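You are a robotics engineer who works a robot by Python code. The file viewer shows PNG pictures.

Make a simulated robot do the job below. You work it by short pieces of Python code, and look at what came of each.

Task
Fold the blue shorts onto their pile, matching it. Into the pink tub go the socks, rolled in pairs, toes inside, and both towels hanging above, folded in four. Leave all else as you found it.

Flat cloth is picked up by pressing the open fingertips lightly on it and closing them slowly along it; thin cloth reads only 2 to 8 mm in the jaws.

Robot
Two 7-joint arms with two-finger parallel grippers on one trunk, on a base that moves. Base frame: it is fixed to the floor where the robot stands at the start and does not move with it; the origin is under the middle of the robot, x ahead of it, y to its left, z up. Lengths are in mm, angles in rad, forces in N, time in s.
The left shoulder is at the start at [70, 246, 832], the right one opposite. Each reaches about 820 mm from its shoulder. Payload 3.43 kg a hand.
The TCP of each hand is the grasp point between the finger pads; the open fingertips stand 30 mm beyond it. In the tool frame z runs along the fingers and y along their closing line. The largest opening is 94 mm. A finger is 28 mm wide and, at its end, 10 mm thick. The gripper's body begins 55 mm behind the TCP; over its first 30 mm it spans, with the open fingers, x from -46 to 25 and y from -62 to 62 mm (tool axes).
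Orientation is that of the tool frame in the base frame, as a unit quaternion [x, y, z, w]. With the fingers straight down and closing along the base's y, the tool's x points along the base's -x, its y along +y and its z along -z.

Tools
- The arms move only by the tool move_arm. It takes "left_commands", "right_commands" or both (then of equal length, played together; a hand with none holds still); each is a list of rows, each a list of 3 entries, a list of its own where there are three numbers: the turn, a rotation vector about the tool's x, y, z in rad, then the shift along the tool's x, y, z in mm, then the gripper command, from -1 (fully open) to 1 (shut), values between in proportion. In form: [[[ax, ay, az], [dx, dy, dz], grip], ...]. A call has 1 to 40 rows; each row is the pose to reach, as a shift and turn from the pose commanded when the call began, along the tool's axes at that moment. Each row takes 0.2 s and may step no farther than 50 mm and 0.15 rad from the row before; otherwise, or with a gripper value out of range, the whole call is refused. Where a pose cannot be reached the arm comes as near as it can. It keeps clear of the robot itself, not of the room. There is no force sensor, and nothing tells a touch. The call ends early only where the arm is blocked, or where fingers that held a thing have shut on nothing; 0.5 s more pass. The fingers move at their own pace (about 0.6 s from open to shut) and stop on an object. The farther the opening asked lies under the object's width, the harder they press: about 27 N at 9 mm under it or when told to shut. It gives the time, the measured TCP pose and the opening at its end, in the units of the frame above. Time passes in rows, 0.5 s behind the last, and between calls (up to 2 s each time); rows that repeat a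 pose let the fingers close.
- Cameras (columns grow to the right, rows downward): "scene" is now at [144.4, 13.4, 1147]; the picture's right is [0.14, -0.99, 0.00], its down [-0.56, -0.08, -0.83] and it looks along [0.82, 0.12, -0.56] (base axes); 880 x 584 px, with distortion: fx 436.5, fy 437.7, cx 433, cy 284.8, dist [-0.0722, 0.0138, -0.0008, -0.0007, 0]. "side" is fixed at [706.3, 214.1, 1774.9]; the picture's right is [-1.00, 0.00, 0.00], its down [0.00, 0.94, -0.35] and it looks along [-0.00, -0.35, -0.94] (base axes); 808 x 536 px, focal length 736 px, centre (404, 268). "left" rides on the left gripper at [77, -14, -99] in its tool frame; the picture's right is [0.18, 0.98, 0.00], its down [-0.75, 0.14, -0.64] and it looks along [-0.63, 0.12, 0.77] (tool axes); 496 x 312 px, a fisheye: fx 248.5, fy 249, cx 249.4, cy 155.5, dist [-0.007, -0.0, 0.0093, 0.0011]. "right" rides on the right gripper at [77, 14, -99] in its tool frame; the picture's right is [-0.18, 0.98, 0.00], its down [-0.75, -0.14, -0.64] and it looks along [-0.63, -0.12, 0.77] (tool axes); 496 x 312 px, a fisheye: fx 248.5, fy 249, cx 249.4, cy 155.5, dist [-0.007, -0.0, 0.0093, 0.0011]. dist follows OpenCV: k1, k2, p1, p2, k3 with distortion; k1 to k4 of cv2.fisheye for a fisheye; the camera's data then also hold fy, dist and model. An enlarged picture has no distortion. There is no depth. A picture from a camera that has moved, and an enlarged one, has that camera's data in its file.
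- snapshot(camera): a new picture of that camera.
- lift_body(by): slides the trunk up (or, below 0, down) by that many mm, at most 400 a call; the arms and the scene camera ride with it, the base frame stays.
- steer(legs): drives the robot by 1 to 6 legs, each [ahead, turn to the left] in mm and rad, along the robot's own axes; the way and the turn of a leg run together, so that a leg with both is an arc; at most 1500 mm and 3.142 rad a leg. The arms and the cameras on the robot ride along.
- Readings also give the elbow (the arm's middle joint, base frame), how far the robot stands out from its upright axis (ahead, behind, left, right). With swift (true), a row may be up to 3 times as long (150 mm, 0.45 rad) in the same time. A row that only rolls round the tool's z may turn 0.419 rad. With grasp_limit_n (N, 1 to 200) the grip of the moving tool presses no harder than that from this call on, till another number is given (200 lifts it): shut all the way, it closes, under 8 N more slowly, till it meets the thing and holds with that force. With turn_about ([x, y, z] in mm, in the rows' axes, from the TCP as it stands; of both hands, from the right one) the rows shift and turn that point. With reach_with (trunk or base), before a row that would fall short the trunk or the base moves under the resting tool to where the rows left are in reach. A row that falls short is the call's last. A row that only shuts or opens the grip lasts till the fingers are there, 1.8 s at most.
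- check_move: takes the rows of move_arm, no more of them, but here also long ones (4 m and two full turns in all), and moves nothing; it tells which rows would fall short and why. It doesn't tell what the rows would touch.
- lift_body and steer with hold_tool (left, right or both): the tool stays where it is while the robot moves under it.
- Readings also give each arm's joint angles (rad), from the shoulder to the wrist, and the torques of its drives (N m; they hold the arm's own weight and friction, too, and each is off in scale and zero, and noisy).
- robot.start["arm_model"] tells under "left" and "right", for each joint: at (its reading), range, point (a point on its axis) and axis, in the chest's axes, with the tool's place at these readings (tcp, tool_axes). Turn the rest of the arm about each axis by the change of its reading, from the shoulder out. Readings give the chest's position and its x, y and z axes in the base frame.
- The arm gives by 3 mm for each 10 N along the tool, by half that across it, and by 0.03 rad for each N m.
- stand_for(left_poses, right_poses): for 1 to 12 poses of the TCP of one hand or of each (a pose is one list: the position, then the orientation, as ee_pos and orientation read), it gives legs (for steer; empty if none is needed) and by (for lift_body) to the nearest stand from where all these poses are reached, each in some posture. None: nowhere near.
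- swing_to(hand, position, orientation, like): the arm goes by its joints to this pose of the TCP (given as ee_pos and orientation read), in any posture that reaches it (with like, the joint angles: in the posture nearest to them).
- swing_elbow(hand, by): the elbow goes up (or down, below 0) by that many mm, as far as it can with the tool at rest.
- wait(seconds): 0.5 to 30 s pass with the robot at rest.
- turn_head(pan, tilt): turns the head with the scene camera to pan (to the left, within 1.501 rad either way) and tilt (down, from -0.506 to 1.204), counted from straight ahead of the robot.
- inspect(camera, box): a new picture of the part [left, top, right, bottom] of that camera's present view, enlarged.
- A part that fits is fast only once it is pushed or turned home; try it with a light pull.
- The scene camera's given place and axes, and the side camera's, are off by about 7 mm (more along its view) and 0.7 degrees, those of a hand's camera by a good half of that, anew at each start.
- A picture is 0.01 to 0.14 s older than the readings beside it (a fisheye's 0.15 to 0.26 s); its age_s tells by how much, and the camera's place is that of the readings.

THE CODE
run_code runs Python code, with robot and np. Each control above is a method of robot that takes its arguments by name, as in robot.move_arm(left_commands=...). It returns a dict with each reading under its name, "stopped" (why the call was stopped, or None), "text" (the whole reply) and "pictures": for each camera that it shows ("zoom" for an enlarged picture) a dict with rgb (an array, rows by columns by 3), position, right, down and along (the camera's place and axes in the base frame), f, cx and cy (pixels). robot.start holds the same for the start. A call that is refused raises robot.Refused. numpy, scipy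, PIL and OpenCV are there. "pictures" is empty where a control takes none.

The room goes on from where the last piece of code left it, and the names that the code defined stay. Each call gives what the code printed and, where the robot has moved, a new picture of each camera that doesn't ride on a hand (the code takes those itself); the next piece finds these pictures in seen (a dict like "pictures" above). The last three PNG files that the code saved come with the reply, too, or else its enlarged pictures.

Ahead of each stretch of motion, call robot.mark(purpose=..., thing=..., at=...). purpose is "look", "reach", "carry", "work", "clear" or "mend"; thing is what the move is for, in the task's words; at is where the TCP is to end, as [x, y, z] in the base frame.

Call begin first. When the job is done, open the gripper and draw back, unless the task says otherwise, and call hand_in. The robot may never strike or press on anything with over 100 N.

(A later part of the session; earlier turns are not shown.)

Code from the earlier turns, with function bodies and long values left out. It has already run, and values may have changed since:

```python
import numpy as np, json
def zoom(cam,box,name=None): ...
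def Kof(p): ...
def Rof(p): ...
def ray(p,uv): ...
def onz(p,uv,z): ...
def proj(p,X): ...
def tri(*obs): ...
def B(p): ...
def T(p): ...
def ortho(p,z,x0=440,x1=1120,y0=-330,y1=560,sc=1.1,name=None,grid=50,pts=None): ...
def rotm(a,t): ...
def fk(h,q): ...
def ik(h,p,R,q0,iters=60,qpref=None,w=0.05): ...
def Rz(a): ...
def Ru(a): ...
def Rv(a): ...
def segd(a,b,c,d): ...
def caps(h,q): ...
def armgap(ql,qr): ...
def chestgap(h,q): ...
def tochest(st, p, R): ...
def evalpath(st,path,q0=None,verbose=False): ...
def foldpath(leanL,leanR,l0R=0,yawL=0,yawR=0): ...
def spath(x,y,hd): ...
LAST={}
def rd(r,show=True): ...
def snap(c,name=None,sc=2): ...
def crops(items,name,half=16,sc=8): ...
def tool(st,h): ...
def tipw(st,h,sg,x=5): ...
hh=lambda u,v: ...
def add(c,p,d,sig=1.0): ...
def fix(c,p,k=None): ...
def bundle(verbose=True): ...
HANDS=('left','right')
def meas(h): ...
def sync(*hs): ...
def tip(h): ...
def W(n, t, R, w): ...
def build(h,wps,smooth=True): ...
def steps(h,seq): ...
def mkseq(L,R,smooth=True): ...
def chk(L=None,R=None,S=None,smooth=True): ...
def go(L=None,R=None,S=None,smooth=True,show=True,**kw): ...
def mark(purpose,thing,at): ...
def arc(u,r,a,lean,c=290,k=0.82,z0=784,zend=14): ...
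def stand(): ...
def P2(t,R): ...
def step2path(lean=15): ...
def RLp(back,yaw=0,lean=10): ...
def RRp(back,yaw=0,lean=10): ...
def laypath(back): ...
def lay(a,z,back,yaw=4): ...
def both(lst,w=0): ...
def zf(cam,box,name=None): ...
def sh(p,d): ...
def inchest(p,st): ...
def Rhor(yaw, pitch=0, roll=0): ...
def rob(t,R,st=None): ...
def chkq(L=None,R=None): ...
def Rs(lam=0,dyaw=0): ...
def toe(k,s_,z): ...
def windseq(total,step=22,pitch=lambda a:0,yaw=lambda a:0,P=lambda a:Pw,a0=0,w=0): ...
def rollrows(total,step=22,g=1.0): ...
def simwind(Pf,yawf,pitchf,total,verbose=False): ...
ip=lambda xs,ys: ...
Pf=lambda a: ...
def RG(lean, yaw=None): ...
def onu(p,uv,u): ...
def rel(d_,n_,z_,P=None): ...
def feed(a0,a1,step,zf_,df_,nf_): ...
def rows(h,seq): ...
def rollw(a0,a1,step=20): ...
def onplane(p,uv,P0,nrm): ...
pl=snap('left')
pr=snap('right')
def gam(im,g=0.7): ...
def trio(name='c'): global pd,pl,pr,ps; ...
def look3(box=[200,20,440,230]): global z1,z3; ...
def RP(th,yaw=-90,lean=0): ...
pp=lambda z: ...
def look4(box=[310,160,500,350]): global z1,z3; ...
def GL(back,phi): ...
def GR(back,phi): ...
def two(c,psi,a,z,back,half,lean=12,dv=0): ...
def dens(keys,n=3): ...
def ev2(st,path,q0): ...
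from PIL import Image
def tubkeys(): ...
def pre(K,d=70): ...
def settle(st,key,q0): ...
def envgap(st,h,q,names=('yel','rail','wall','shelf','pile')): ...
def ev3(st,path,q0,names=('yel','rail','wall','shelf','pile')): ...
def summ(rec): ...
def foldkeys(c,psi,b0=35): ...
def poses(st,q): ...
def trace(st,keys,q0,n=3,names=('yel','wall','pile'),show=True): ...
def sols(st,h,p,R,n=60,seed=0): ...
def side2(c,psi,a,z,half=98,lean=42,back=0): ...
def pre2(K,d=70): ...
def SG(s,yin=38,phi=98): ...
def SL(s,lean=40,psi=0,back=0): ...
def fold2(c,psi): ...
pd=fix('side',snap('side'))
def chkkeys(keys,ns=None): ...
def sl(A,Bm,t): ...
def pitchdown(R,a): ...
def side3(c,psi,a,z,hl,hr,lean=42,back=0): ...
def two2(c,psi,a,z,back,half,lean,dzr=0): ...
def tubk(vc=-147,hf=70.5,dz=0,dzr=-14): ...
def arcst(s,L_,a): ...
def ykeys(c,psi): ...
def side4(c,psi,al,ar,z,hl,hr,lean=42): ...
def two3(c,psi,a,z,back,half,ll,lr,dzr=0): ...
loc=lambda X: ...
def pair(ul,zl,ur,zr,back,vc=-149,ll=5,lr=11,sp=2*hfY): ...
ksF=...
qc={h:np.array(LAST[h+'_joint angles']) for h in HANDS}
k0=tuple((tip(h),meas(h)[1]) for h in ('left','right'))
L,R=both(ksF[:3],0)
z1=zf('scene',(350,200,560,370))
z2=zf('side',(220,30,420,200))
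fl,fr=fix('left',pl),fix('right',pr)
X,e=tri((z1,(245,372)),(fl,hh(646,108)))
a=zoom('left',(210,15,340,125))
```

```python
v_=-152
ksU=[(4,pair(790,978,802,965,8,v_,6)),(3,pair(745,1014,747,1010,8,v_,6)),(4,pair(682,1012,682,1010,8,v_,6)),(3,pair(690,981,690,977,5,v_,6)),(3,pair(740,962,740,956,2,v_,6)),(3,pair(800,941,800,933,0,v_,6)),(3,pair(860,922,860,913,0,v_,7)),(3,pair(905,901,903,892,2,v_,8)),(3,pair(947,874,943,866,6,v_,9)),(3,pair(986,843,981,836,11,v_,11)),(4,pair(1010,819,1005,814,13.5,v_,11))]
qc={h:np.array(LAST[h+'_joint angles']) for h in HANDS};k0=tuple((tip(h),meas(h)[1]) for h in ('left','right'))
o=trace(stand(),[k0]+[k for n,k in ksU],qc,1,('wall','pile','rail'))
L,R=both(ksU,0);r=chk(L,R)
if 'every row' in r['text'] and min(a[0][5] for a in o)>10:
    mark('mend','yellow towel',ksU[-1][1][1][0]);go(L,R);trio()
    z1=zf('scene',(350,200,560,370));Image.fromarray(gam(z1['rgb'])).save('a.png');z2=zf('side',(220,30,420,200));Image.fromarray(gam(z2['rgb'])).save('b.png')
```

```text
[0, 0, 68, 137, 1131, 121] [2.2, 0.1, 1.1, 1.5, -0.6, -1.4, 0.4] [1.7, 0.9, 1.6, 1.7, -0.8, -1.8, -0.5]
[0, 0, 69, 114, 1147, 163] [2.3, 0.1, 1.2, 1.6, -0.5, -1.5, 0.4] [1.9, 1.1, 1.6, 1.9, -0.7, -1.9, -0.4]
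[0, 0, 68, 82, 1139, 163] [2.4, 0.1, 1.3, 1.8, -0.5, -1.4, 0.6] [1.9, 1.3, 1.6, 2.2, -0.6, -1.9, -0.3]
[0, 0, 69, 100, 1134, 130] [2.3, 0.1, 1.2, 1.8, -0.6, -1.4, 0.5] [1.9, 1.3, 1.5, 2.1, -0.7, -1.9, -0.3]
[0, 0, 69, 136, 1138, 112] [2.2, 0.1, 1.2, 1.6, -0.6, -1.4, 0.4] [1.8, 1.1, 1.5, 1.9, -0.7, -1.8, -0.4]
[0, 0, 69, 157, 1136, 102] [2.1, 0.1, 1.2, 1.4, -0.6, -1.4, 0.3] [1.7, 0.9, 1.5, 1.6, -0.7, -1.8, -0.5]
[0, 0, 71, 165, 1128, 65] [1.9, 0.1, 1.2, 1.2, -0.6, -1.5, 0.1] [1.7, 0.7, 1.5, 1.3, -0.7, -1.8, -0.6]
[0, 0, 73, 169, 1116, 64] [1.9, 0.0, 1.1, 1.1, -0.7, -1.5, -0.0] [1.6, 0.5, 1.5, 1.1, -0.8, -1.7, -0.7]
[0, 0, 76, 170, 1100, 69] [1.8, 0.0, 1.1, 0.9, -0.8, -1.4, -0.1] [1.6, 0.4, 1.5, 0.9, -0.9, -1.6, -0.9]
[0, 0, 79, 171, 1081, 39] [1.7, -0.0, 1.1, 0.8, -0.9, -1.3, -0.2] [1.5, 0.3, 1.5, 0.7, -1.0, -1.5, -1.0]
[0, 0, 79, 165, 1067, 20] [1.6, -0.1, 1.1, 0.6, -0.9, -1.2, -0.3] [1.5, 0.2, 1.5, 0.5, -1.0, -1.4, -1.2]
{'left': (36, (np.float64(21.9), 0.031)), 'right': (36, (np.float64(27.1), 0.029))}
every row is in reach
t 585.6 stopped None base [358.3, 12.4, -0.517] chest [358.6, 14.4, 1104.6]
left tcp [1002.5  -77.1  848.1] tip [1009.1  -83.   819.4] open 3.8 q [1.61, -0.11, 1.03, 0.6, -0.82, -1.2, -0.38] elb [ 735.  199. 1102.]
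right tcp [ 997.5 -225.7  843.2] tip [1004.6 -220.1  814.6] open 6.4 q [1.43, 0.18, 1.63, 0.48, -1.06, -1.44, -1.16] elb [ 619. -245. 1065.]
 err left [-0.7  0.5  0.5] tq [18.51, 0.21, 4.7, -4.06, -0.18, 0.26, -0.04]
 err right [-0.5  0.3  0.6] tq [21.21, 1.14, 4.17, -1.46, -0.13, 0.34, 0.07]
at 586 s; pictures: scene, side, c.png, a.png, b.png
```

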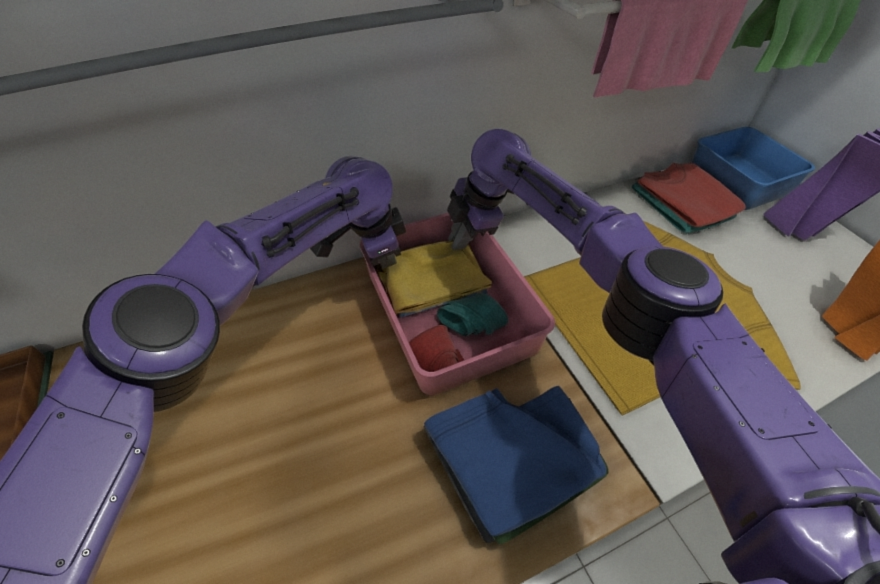

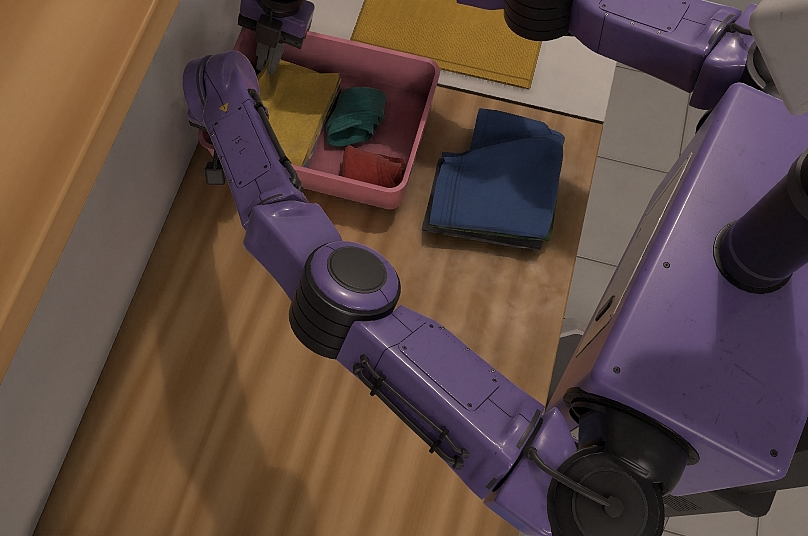

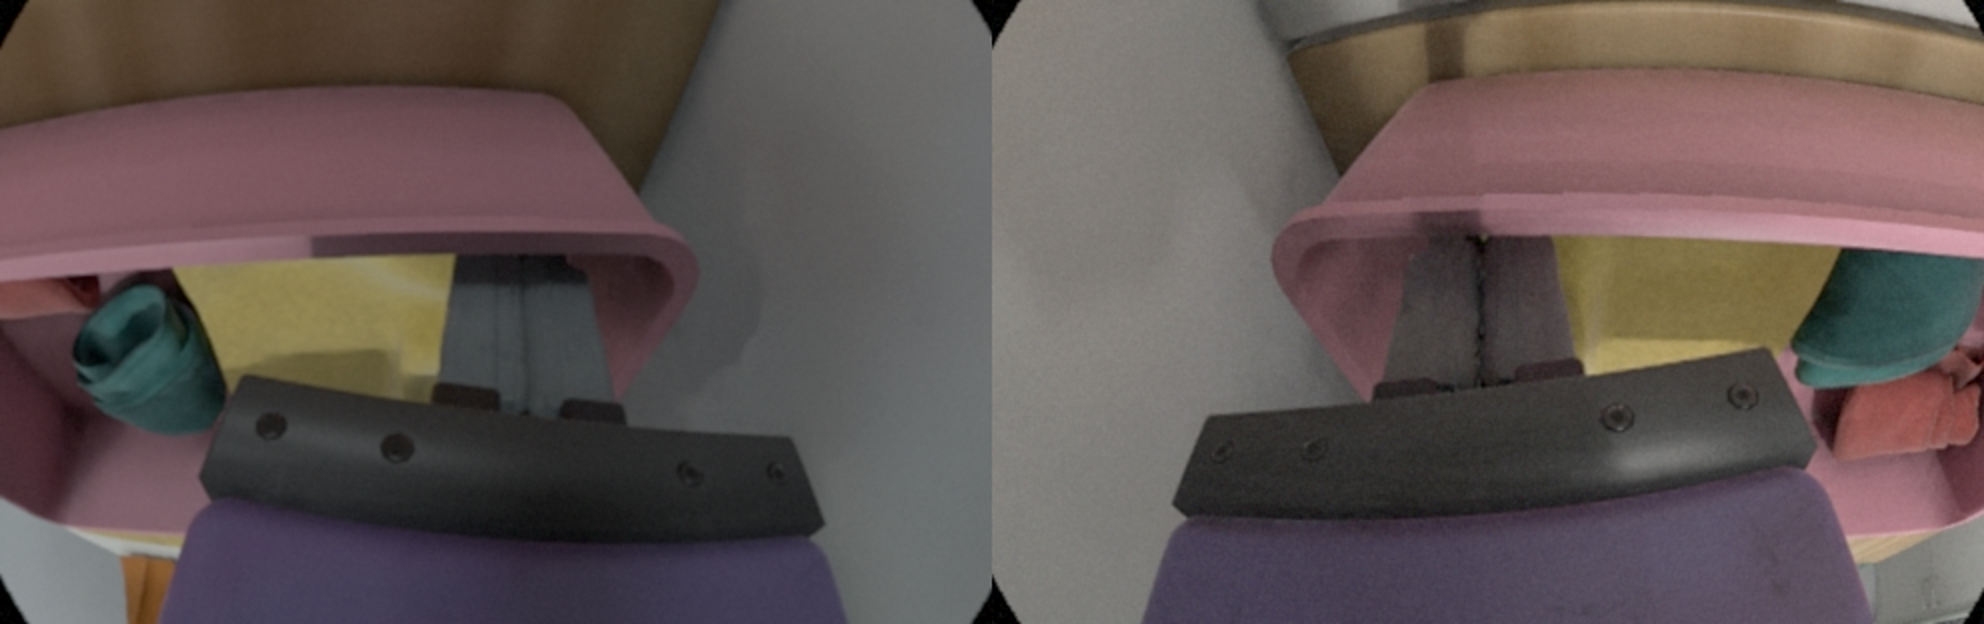

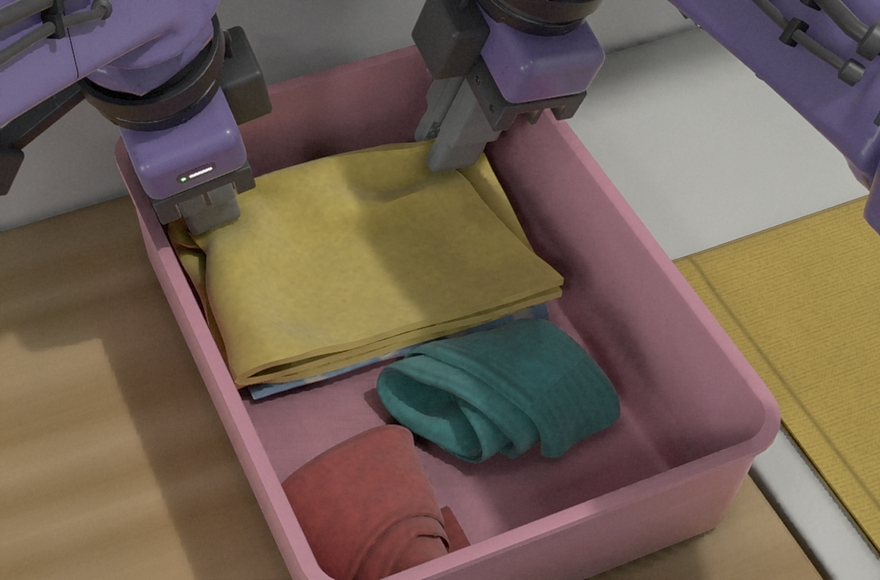

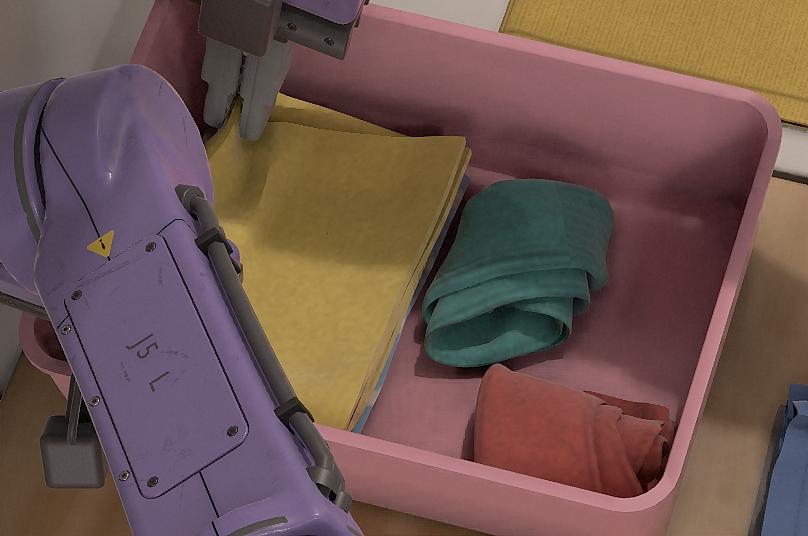

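```python
k1=pair(1009,820,1004,815,13.5,v_,11);k2=pair(1006,848,1002,845,14,v_,11);k3=pair(985,905,983,903,18,v_,11)
k4=((np.array([900,-10,985.]),RLp(30,0,18)),(np.array([900,-275,985.]),RRp(30,0,16)))
L=[W(2,*k1[0],18),W(3,*k2[0],20),W(3,*k3[0],24),W(6,*k4[0],50)];R=[W(2,*k1[1],22),W(3,*k2[1],24),W(3,*k3[1],26),W(6,*k4[1],50)]
qc={h:np.array(LAST[h+'_joint angles']) for h in HANDS};k0=tuple((tip(h),meas(h)[1]) for h in ('left','right'))
o=trace(stand(),[k0,k2,k3,k4],qc,2,('wall','pile','rail'))
r=chk(L,R)
if 'every row' in r['text'] and min(a[0][5] for a in o)>10:
    mark('clear','yellow towel',k4[1][0]);go(L,R);trio()
    z1=zf('scene',(350,200,560,390));Image.fromarray(gam(z1['rgb'])).save('a.png');z2=zf('side',(200,20,440,210));Image.fromarray(gam(z2['rgb'])).save('b.png')
```

```text
[0, 0, 80, 166, 1072, 23] [1.7, -0.1, 1.0, 0.7, -0.8, -1.2, -0.3] [1.5, 0.2, 1.6, 0.5, -1.0, -1.5, -1.1]
[0, 0, 79, 167, 1079, 25] [1.7, -0.1, 1.0, 0.7, -0.8, -1.2, -0.3] [1.5, 0.2, 1.6, 0.6, -1.0, -1.5, -1.1]
[0, 0, 79, 168, 1093, 40] [1.8, -0.0, 1.0, 0.9, -0.9, -1.2, -0.2] [1.5, 0.4, 1.6, 0.8, -1.0, -1.5, -1.0]
[0, 0, 79, 166, 1106, 55] [1.9, 0.0, 1.0, 1.0, -0.9, -1.2, -0.1] [1.6, 0.5, 1.6, 1.0, -1.0, -1.5, -0.9]
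[0, 0, 155, 167, 1117, 68] [2.1, 0.2, 0.9, 1.5, -1.1, -1.0, 0.1] [1.6, 0.7, 1.6, 1.3, -1.1, -1.4, -0.9]
[0, 0, 221, 159, 1122, 102] [2.4, 0.4, 0.9, 1.9, -1.3, -0.9, 0.3] [1.7, 1.0, 1.6, 1.6, -1.0, -1.3, -1.0]
{'left': (14, (np.float64(29.4), 0.04)), 'right': (14, (np.float64(26.1), 0.038))}
every row is in reach
t 589.8 stopped None base [358.3, 12.4, -0.517] chest [358.8, 14.2, 1102.3]
left tcp [ 885.7    0.  1010. ] tip [899.9  -9.3 985.3] open 50.3 q [2.35, 0.39, 0.91, 1.86, -1.26, -0.91, 0.26] elb [ 698.  359. 1284.]
right tcp [ 885.5 -282.7 1010.5] tip [ 899.8 -274.5  985.5] open 49.8 q [1.57, 0.96, 1.75, 1.55, -1.06, -1.4, -0.93] elb [ 473. -412. 1108.]
 err left [-0.1  0.8  0.3] tq [12.22, 0.8, 7.58, -5.4, -0.27, 0.15, -0.07]
 err right [-0.1  0.5  0.5] tq [16.82, 0.9, 9.08, -1.96, 0.09, 0.35, 0.05]
at 590 s; pictures: scene, side, c.png, a.png, b.png
```

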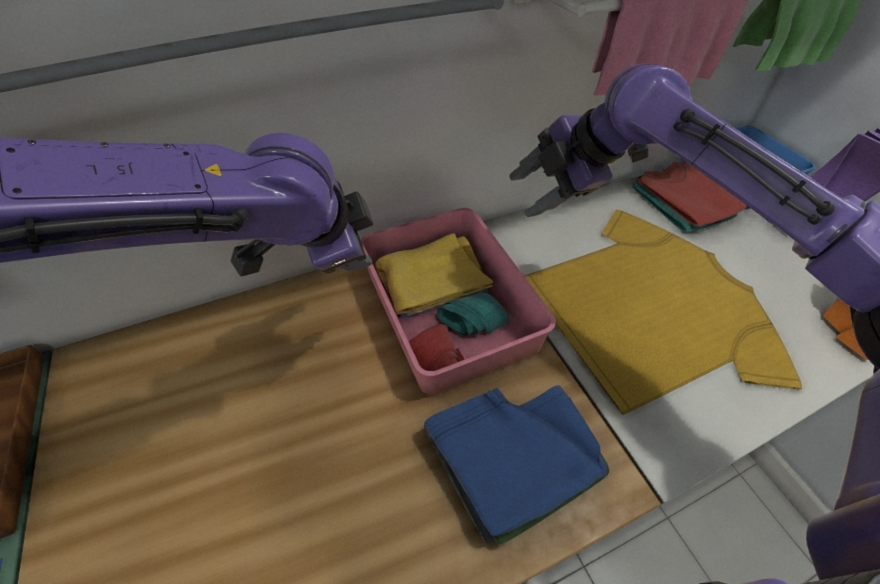

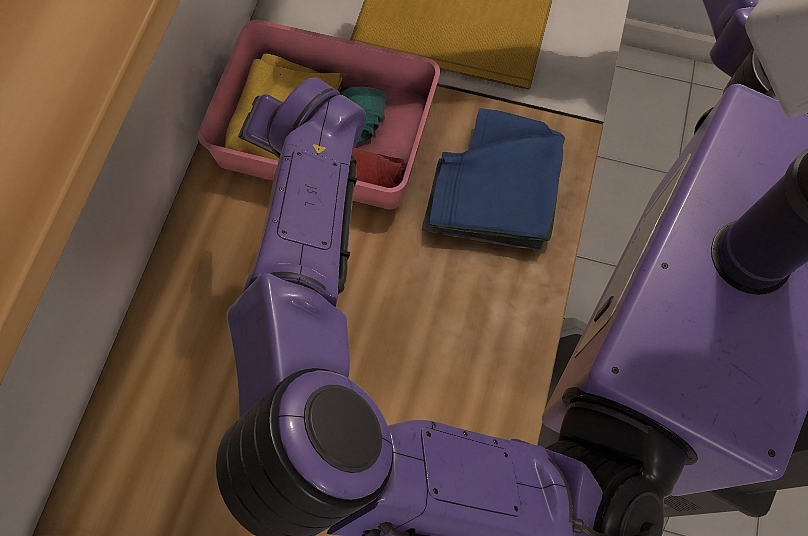

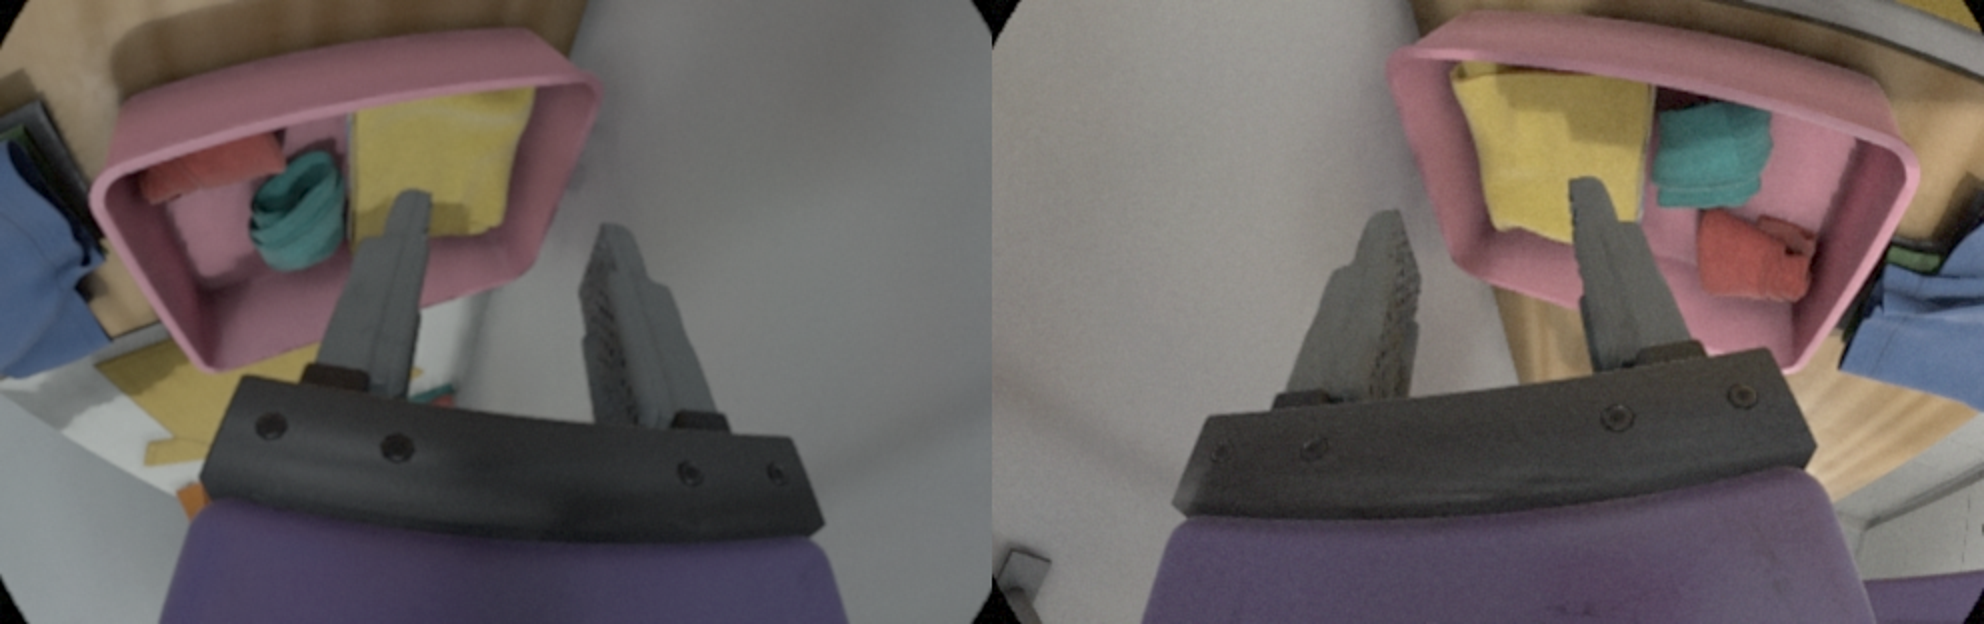

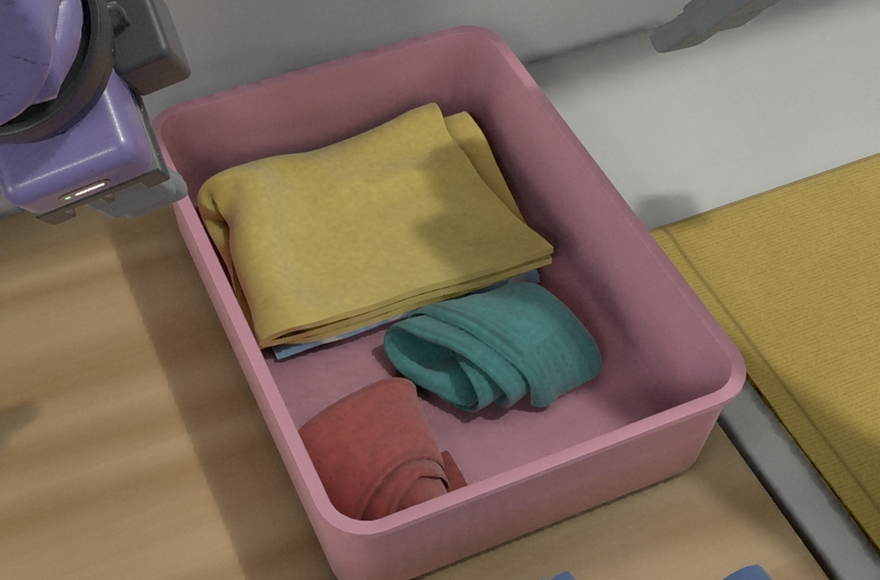

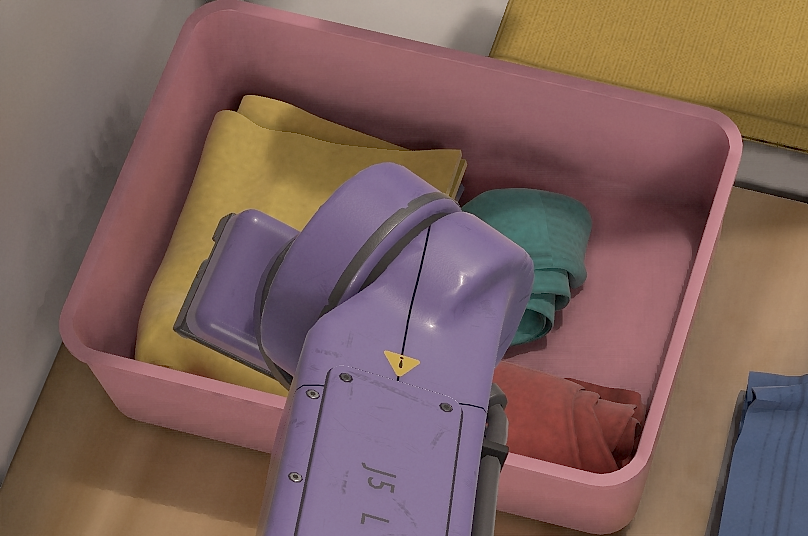

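```python
a=zoom('left',(112,65,188,145));b=zoom('right',(320,40,400,115));c=zoom('scene',(420,275,525,350))
Image.fromarray(np.hstack([gam(a['rgb'],0.6),gam(b['rgb'],0.6)])).resize((1600,800),Image.BICUBIC).save('a.png');Image.fromarray(gam(c['rgb'],0.6)).save('b.png')
d=zoom('scene',(390,305,485,385));Image.fromarray(gam(d['rgb'],0.6)).save('c.png')
```

```text
at 590 s; pictures: a.png, b.png, c.png
```

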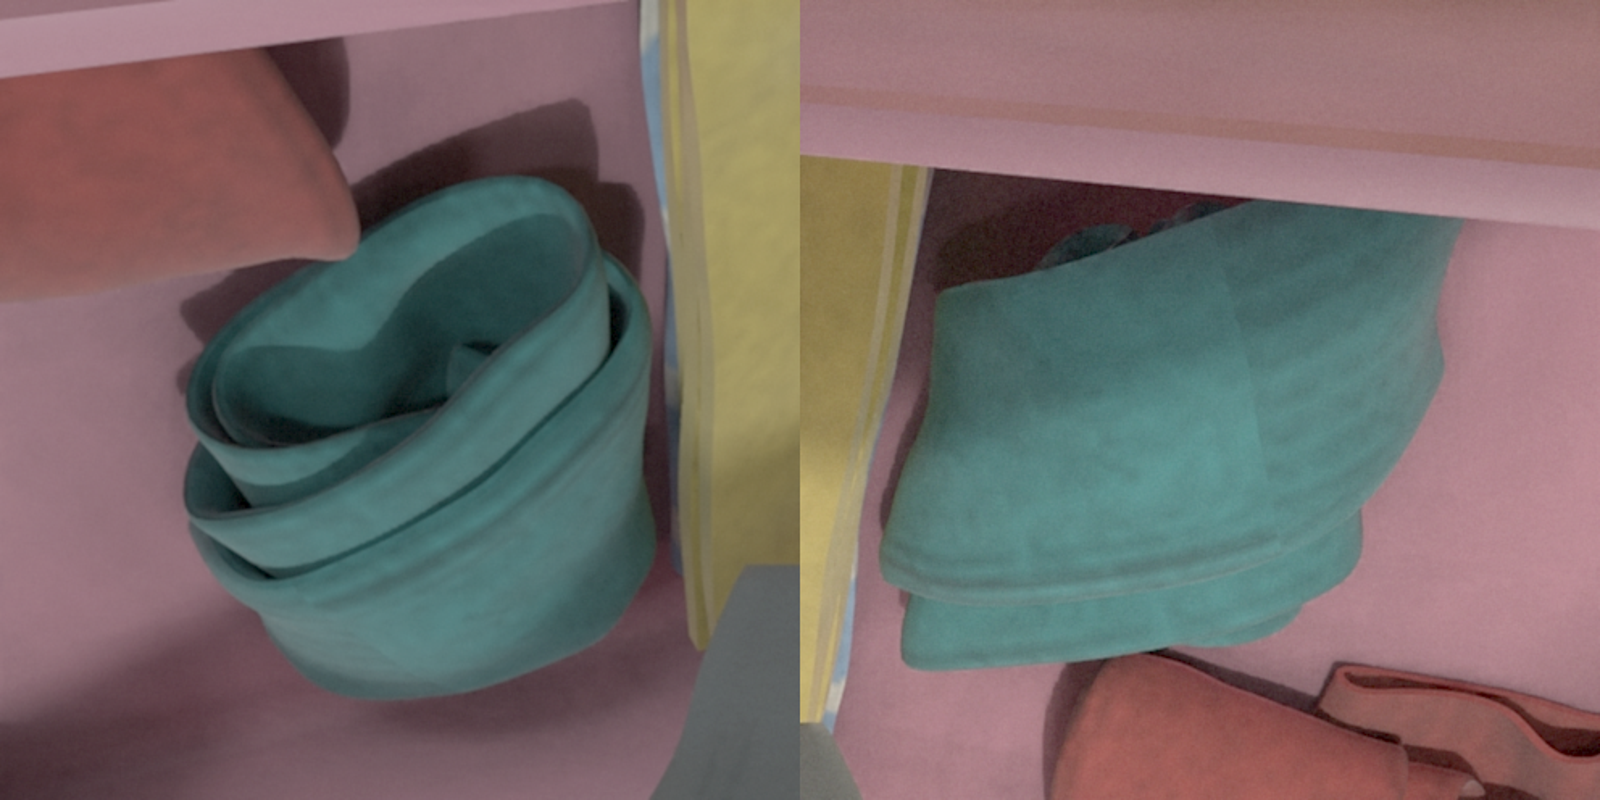

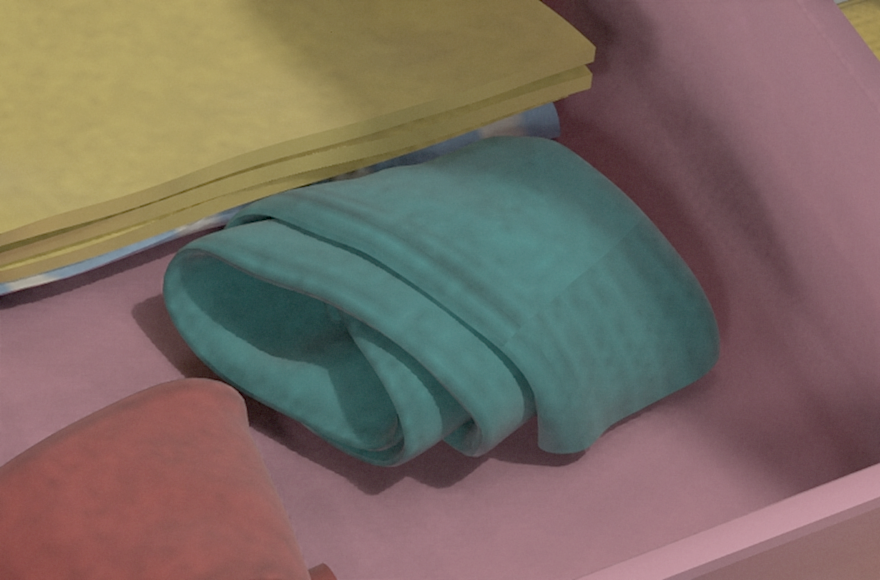

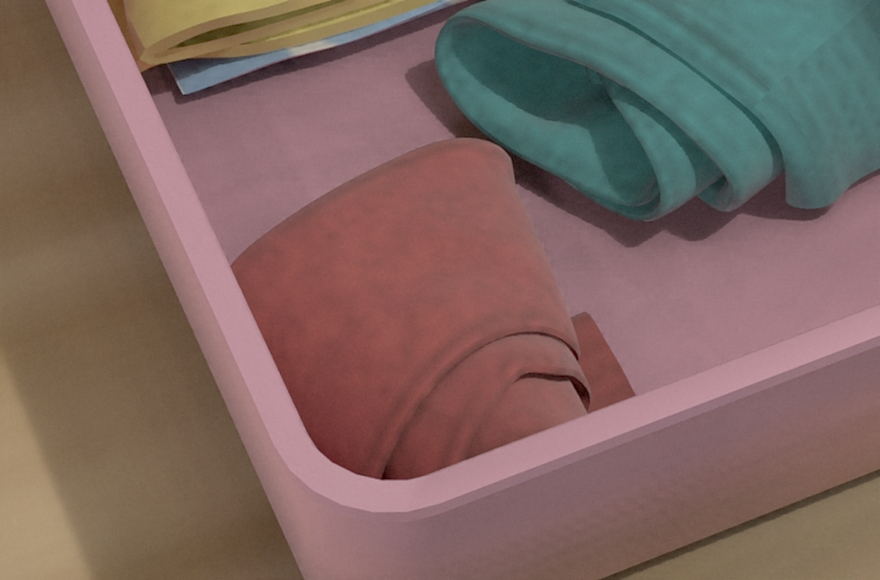

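```python
k5=((np.array([790,130,1030.]),RLp(25,-10,25)),(np.array([740,-330,1030.]),RRp(25,0,16)))
qc={h:np.array(LAST[h+'_joint angles']) for h in HANDS};k0=tuple((tip(h),meas(h)[1]) for h in ('left','right'))
o=trace(stand(),[k0,k5],qc,3,('wall','pile','rail'))
L=[W(7,*k5[0],94)];R=[W(7,*k5[1],94)]
r=chk(L,R)
if 'every row' in r['text']:
    mark('clear','pink tub',k5[1][0]);go(L,R);trio()
    z2=zf('side',(180,5,620,275));Image.fromarray(gam(z2['rgb'])).save('b.png')
    ortho(fix('side',pd),830,480,1080,-300,40,1.6,'a',grid=50)
```

```text
[0, 0, 287, 156, 1115, 112] [2.4, 0.6, 0.9, 2.1, -1.2, -0.9, 0.2] [1.6, 1.1, 1.7, 1.7, -1.0, -1.5, -0.9]
[0, 0, 354, 148, 1118, 123] [2.5, 0.9, 0.9, 2.3, -1.2, -1.0, 0.0] [1.7, 1.3, 1.7, 1.8, -0.9, -1.6, -0.9]
[0, 0, 382, 140, 1118, 140] [2.6, 1.2, 0.9, 2.4, -1.0, -1.1, -0.1] [1.7, 1.4, 1.8, 1.9, -0.8, -1.7, -0.9]
{'left': (7, (np.float64(26.5), 0.039)), 'right': (7, (np.float64(24.8), 0.012))}
every row is in reach
t 592.0 stopped None base [358.3, 12.4, -0.517] chest [358.6, 14.4, 1102.2]
left tcp [ 780.2  144.6 1055.3] tip [ 789.3  130.  1030.7] open 94.0 q [2.65, 1.17, 0.86, 2.4, -1.01, -1.12, -0.14] elb [ 617.  555. 1210.]
right tcp [ 726.7 -337.7 1056.3] tip [ 738.9 -329.5 1030.2] open 93.9 q [1.72, 1.45, 1.76, 1.94, -0.76, -1.67, -0.87] elb [ 334. -440. 1117.]
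 err left [-0.7  0.1  0.7] tq [6.79, -6.16, 7.58, -4.38, -0.1, 0.41, -0.04]
 err right [-1.1  0.6  0.2] tq [10.44, -1.42, 8.56, -2.93, 0.14, 0.33, 0.09]
at 592 s; pictures: scene, side, c.png, b.png, a.png
```

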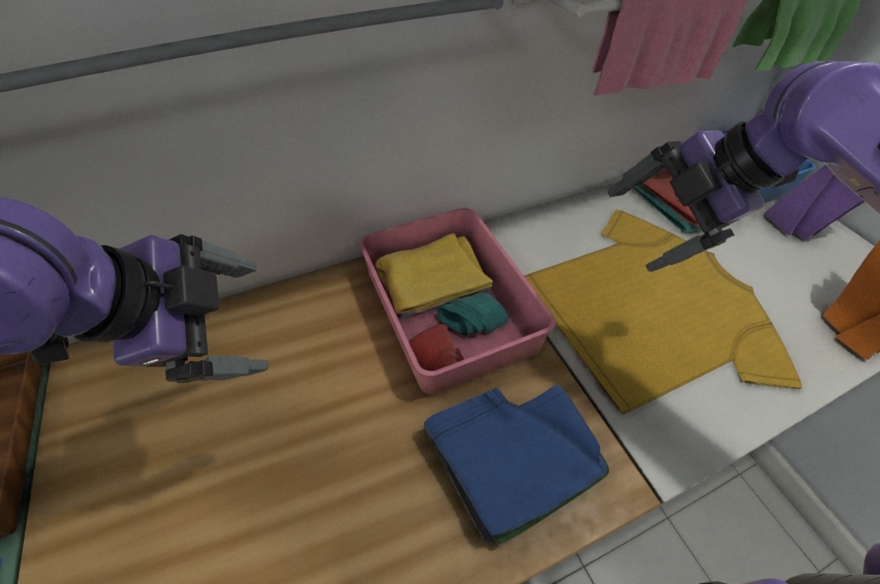

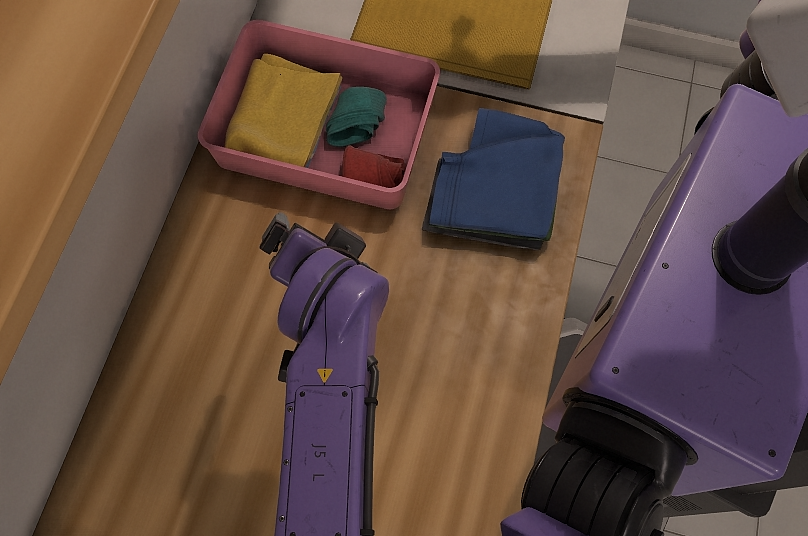

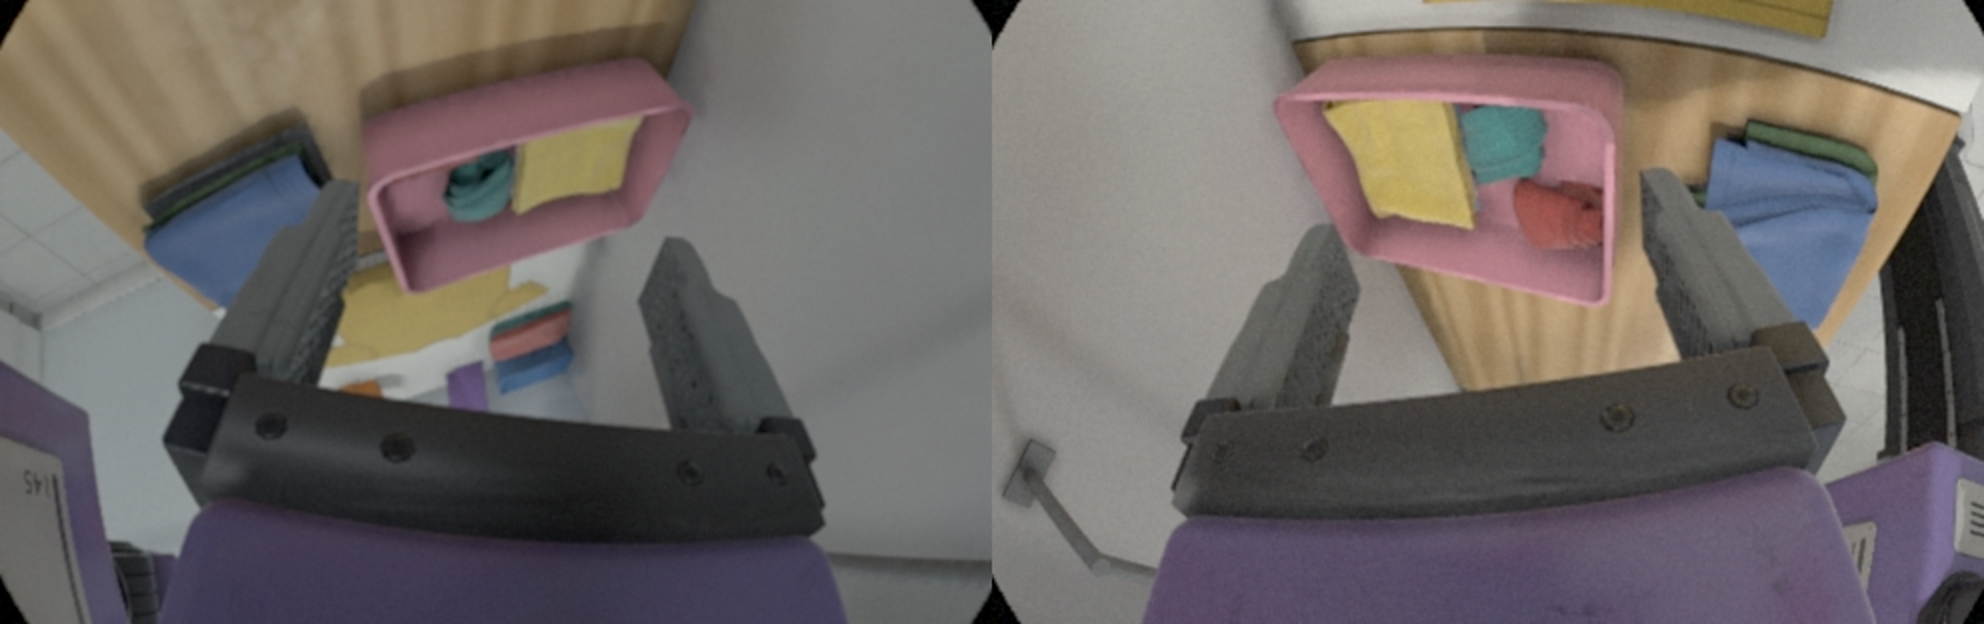

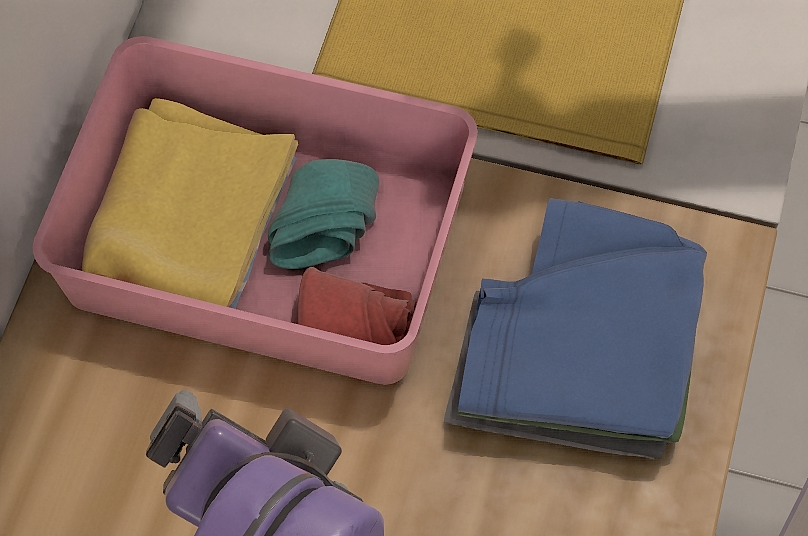

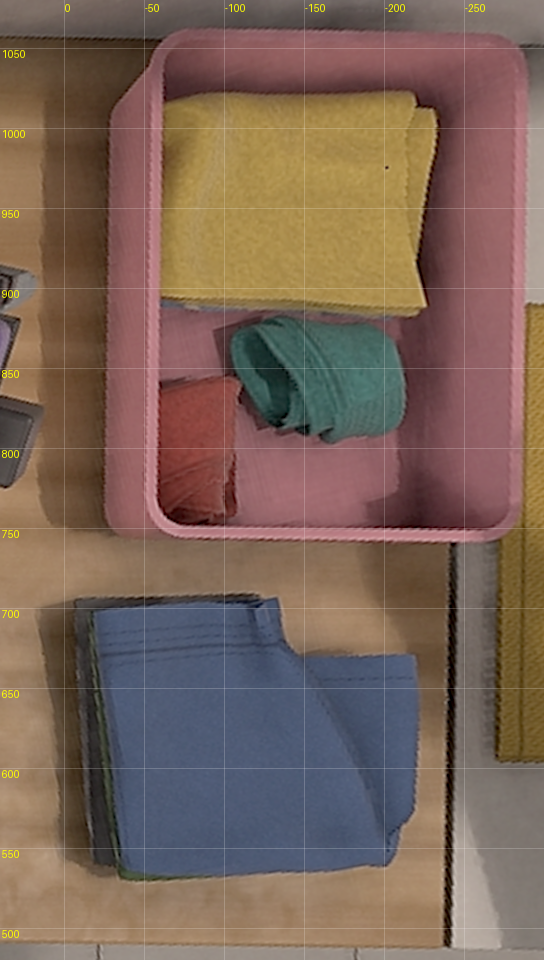

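Request:
hand_in()

```text
Handed in.
```

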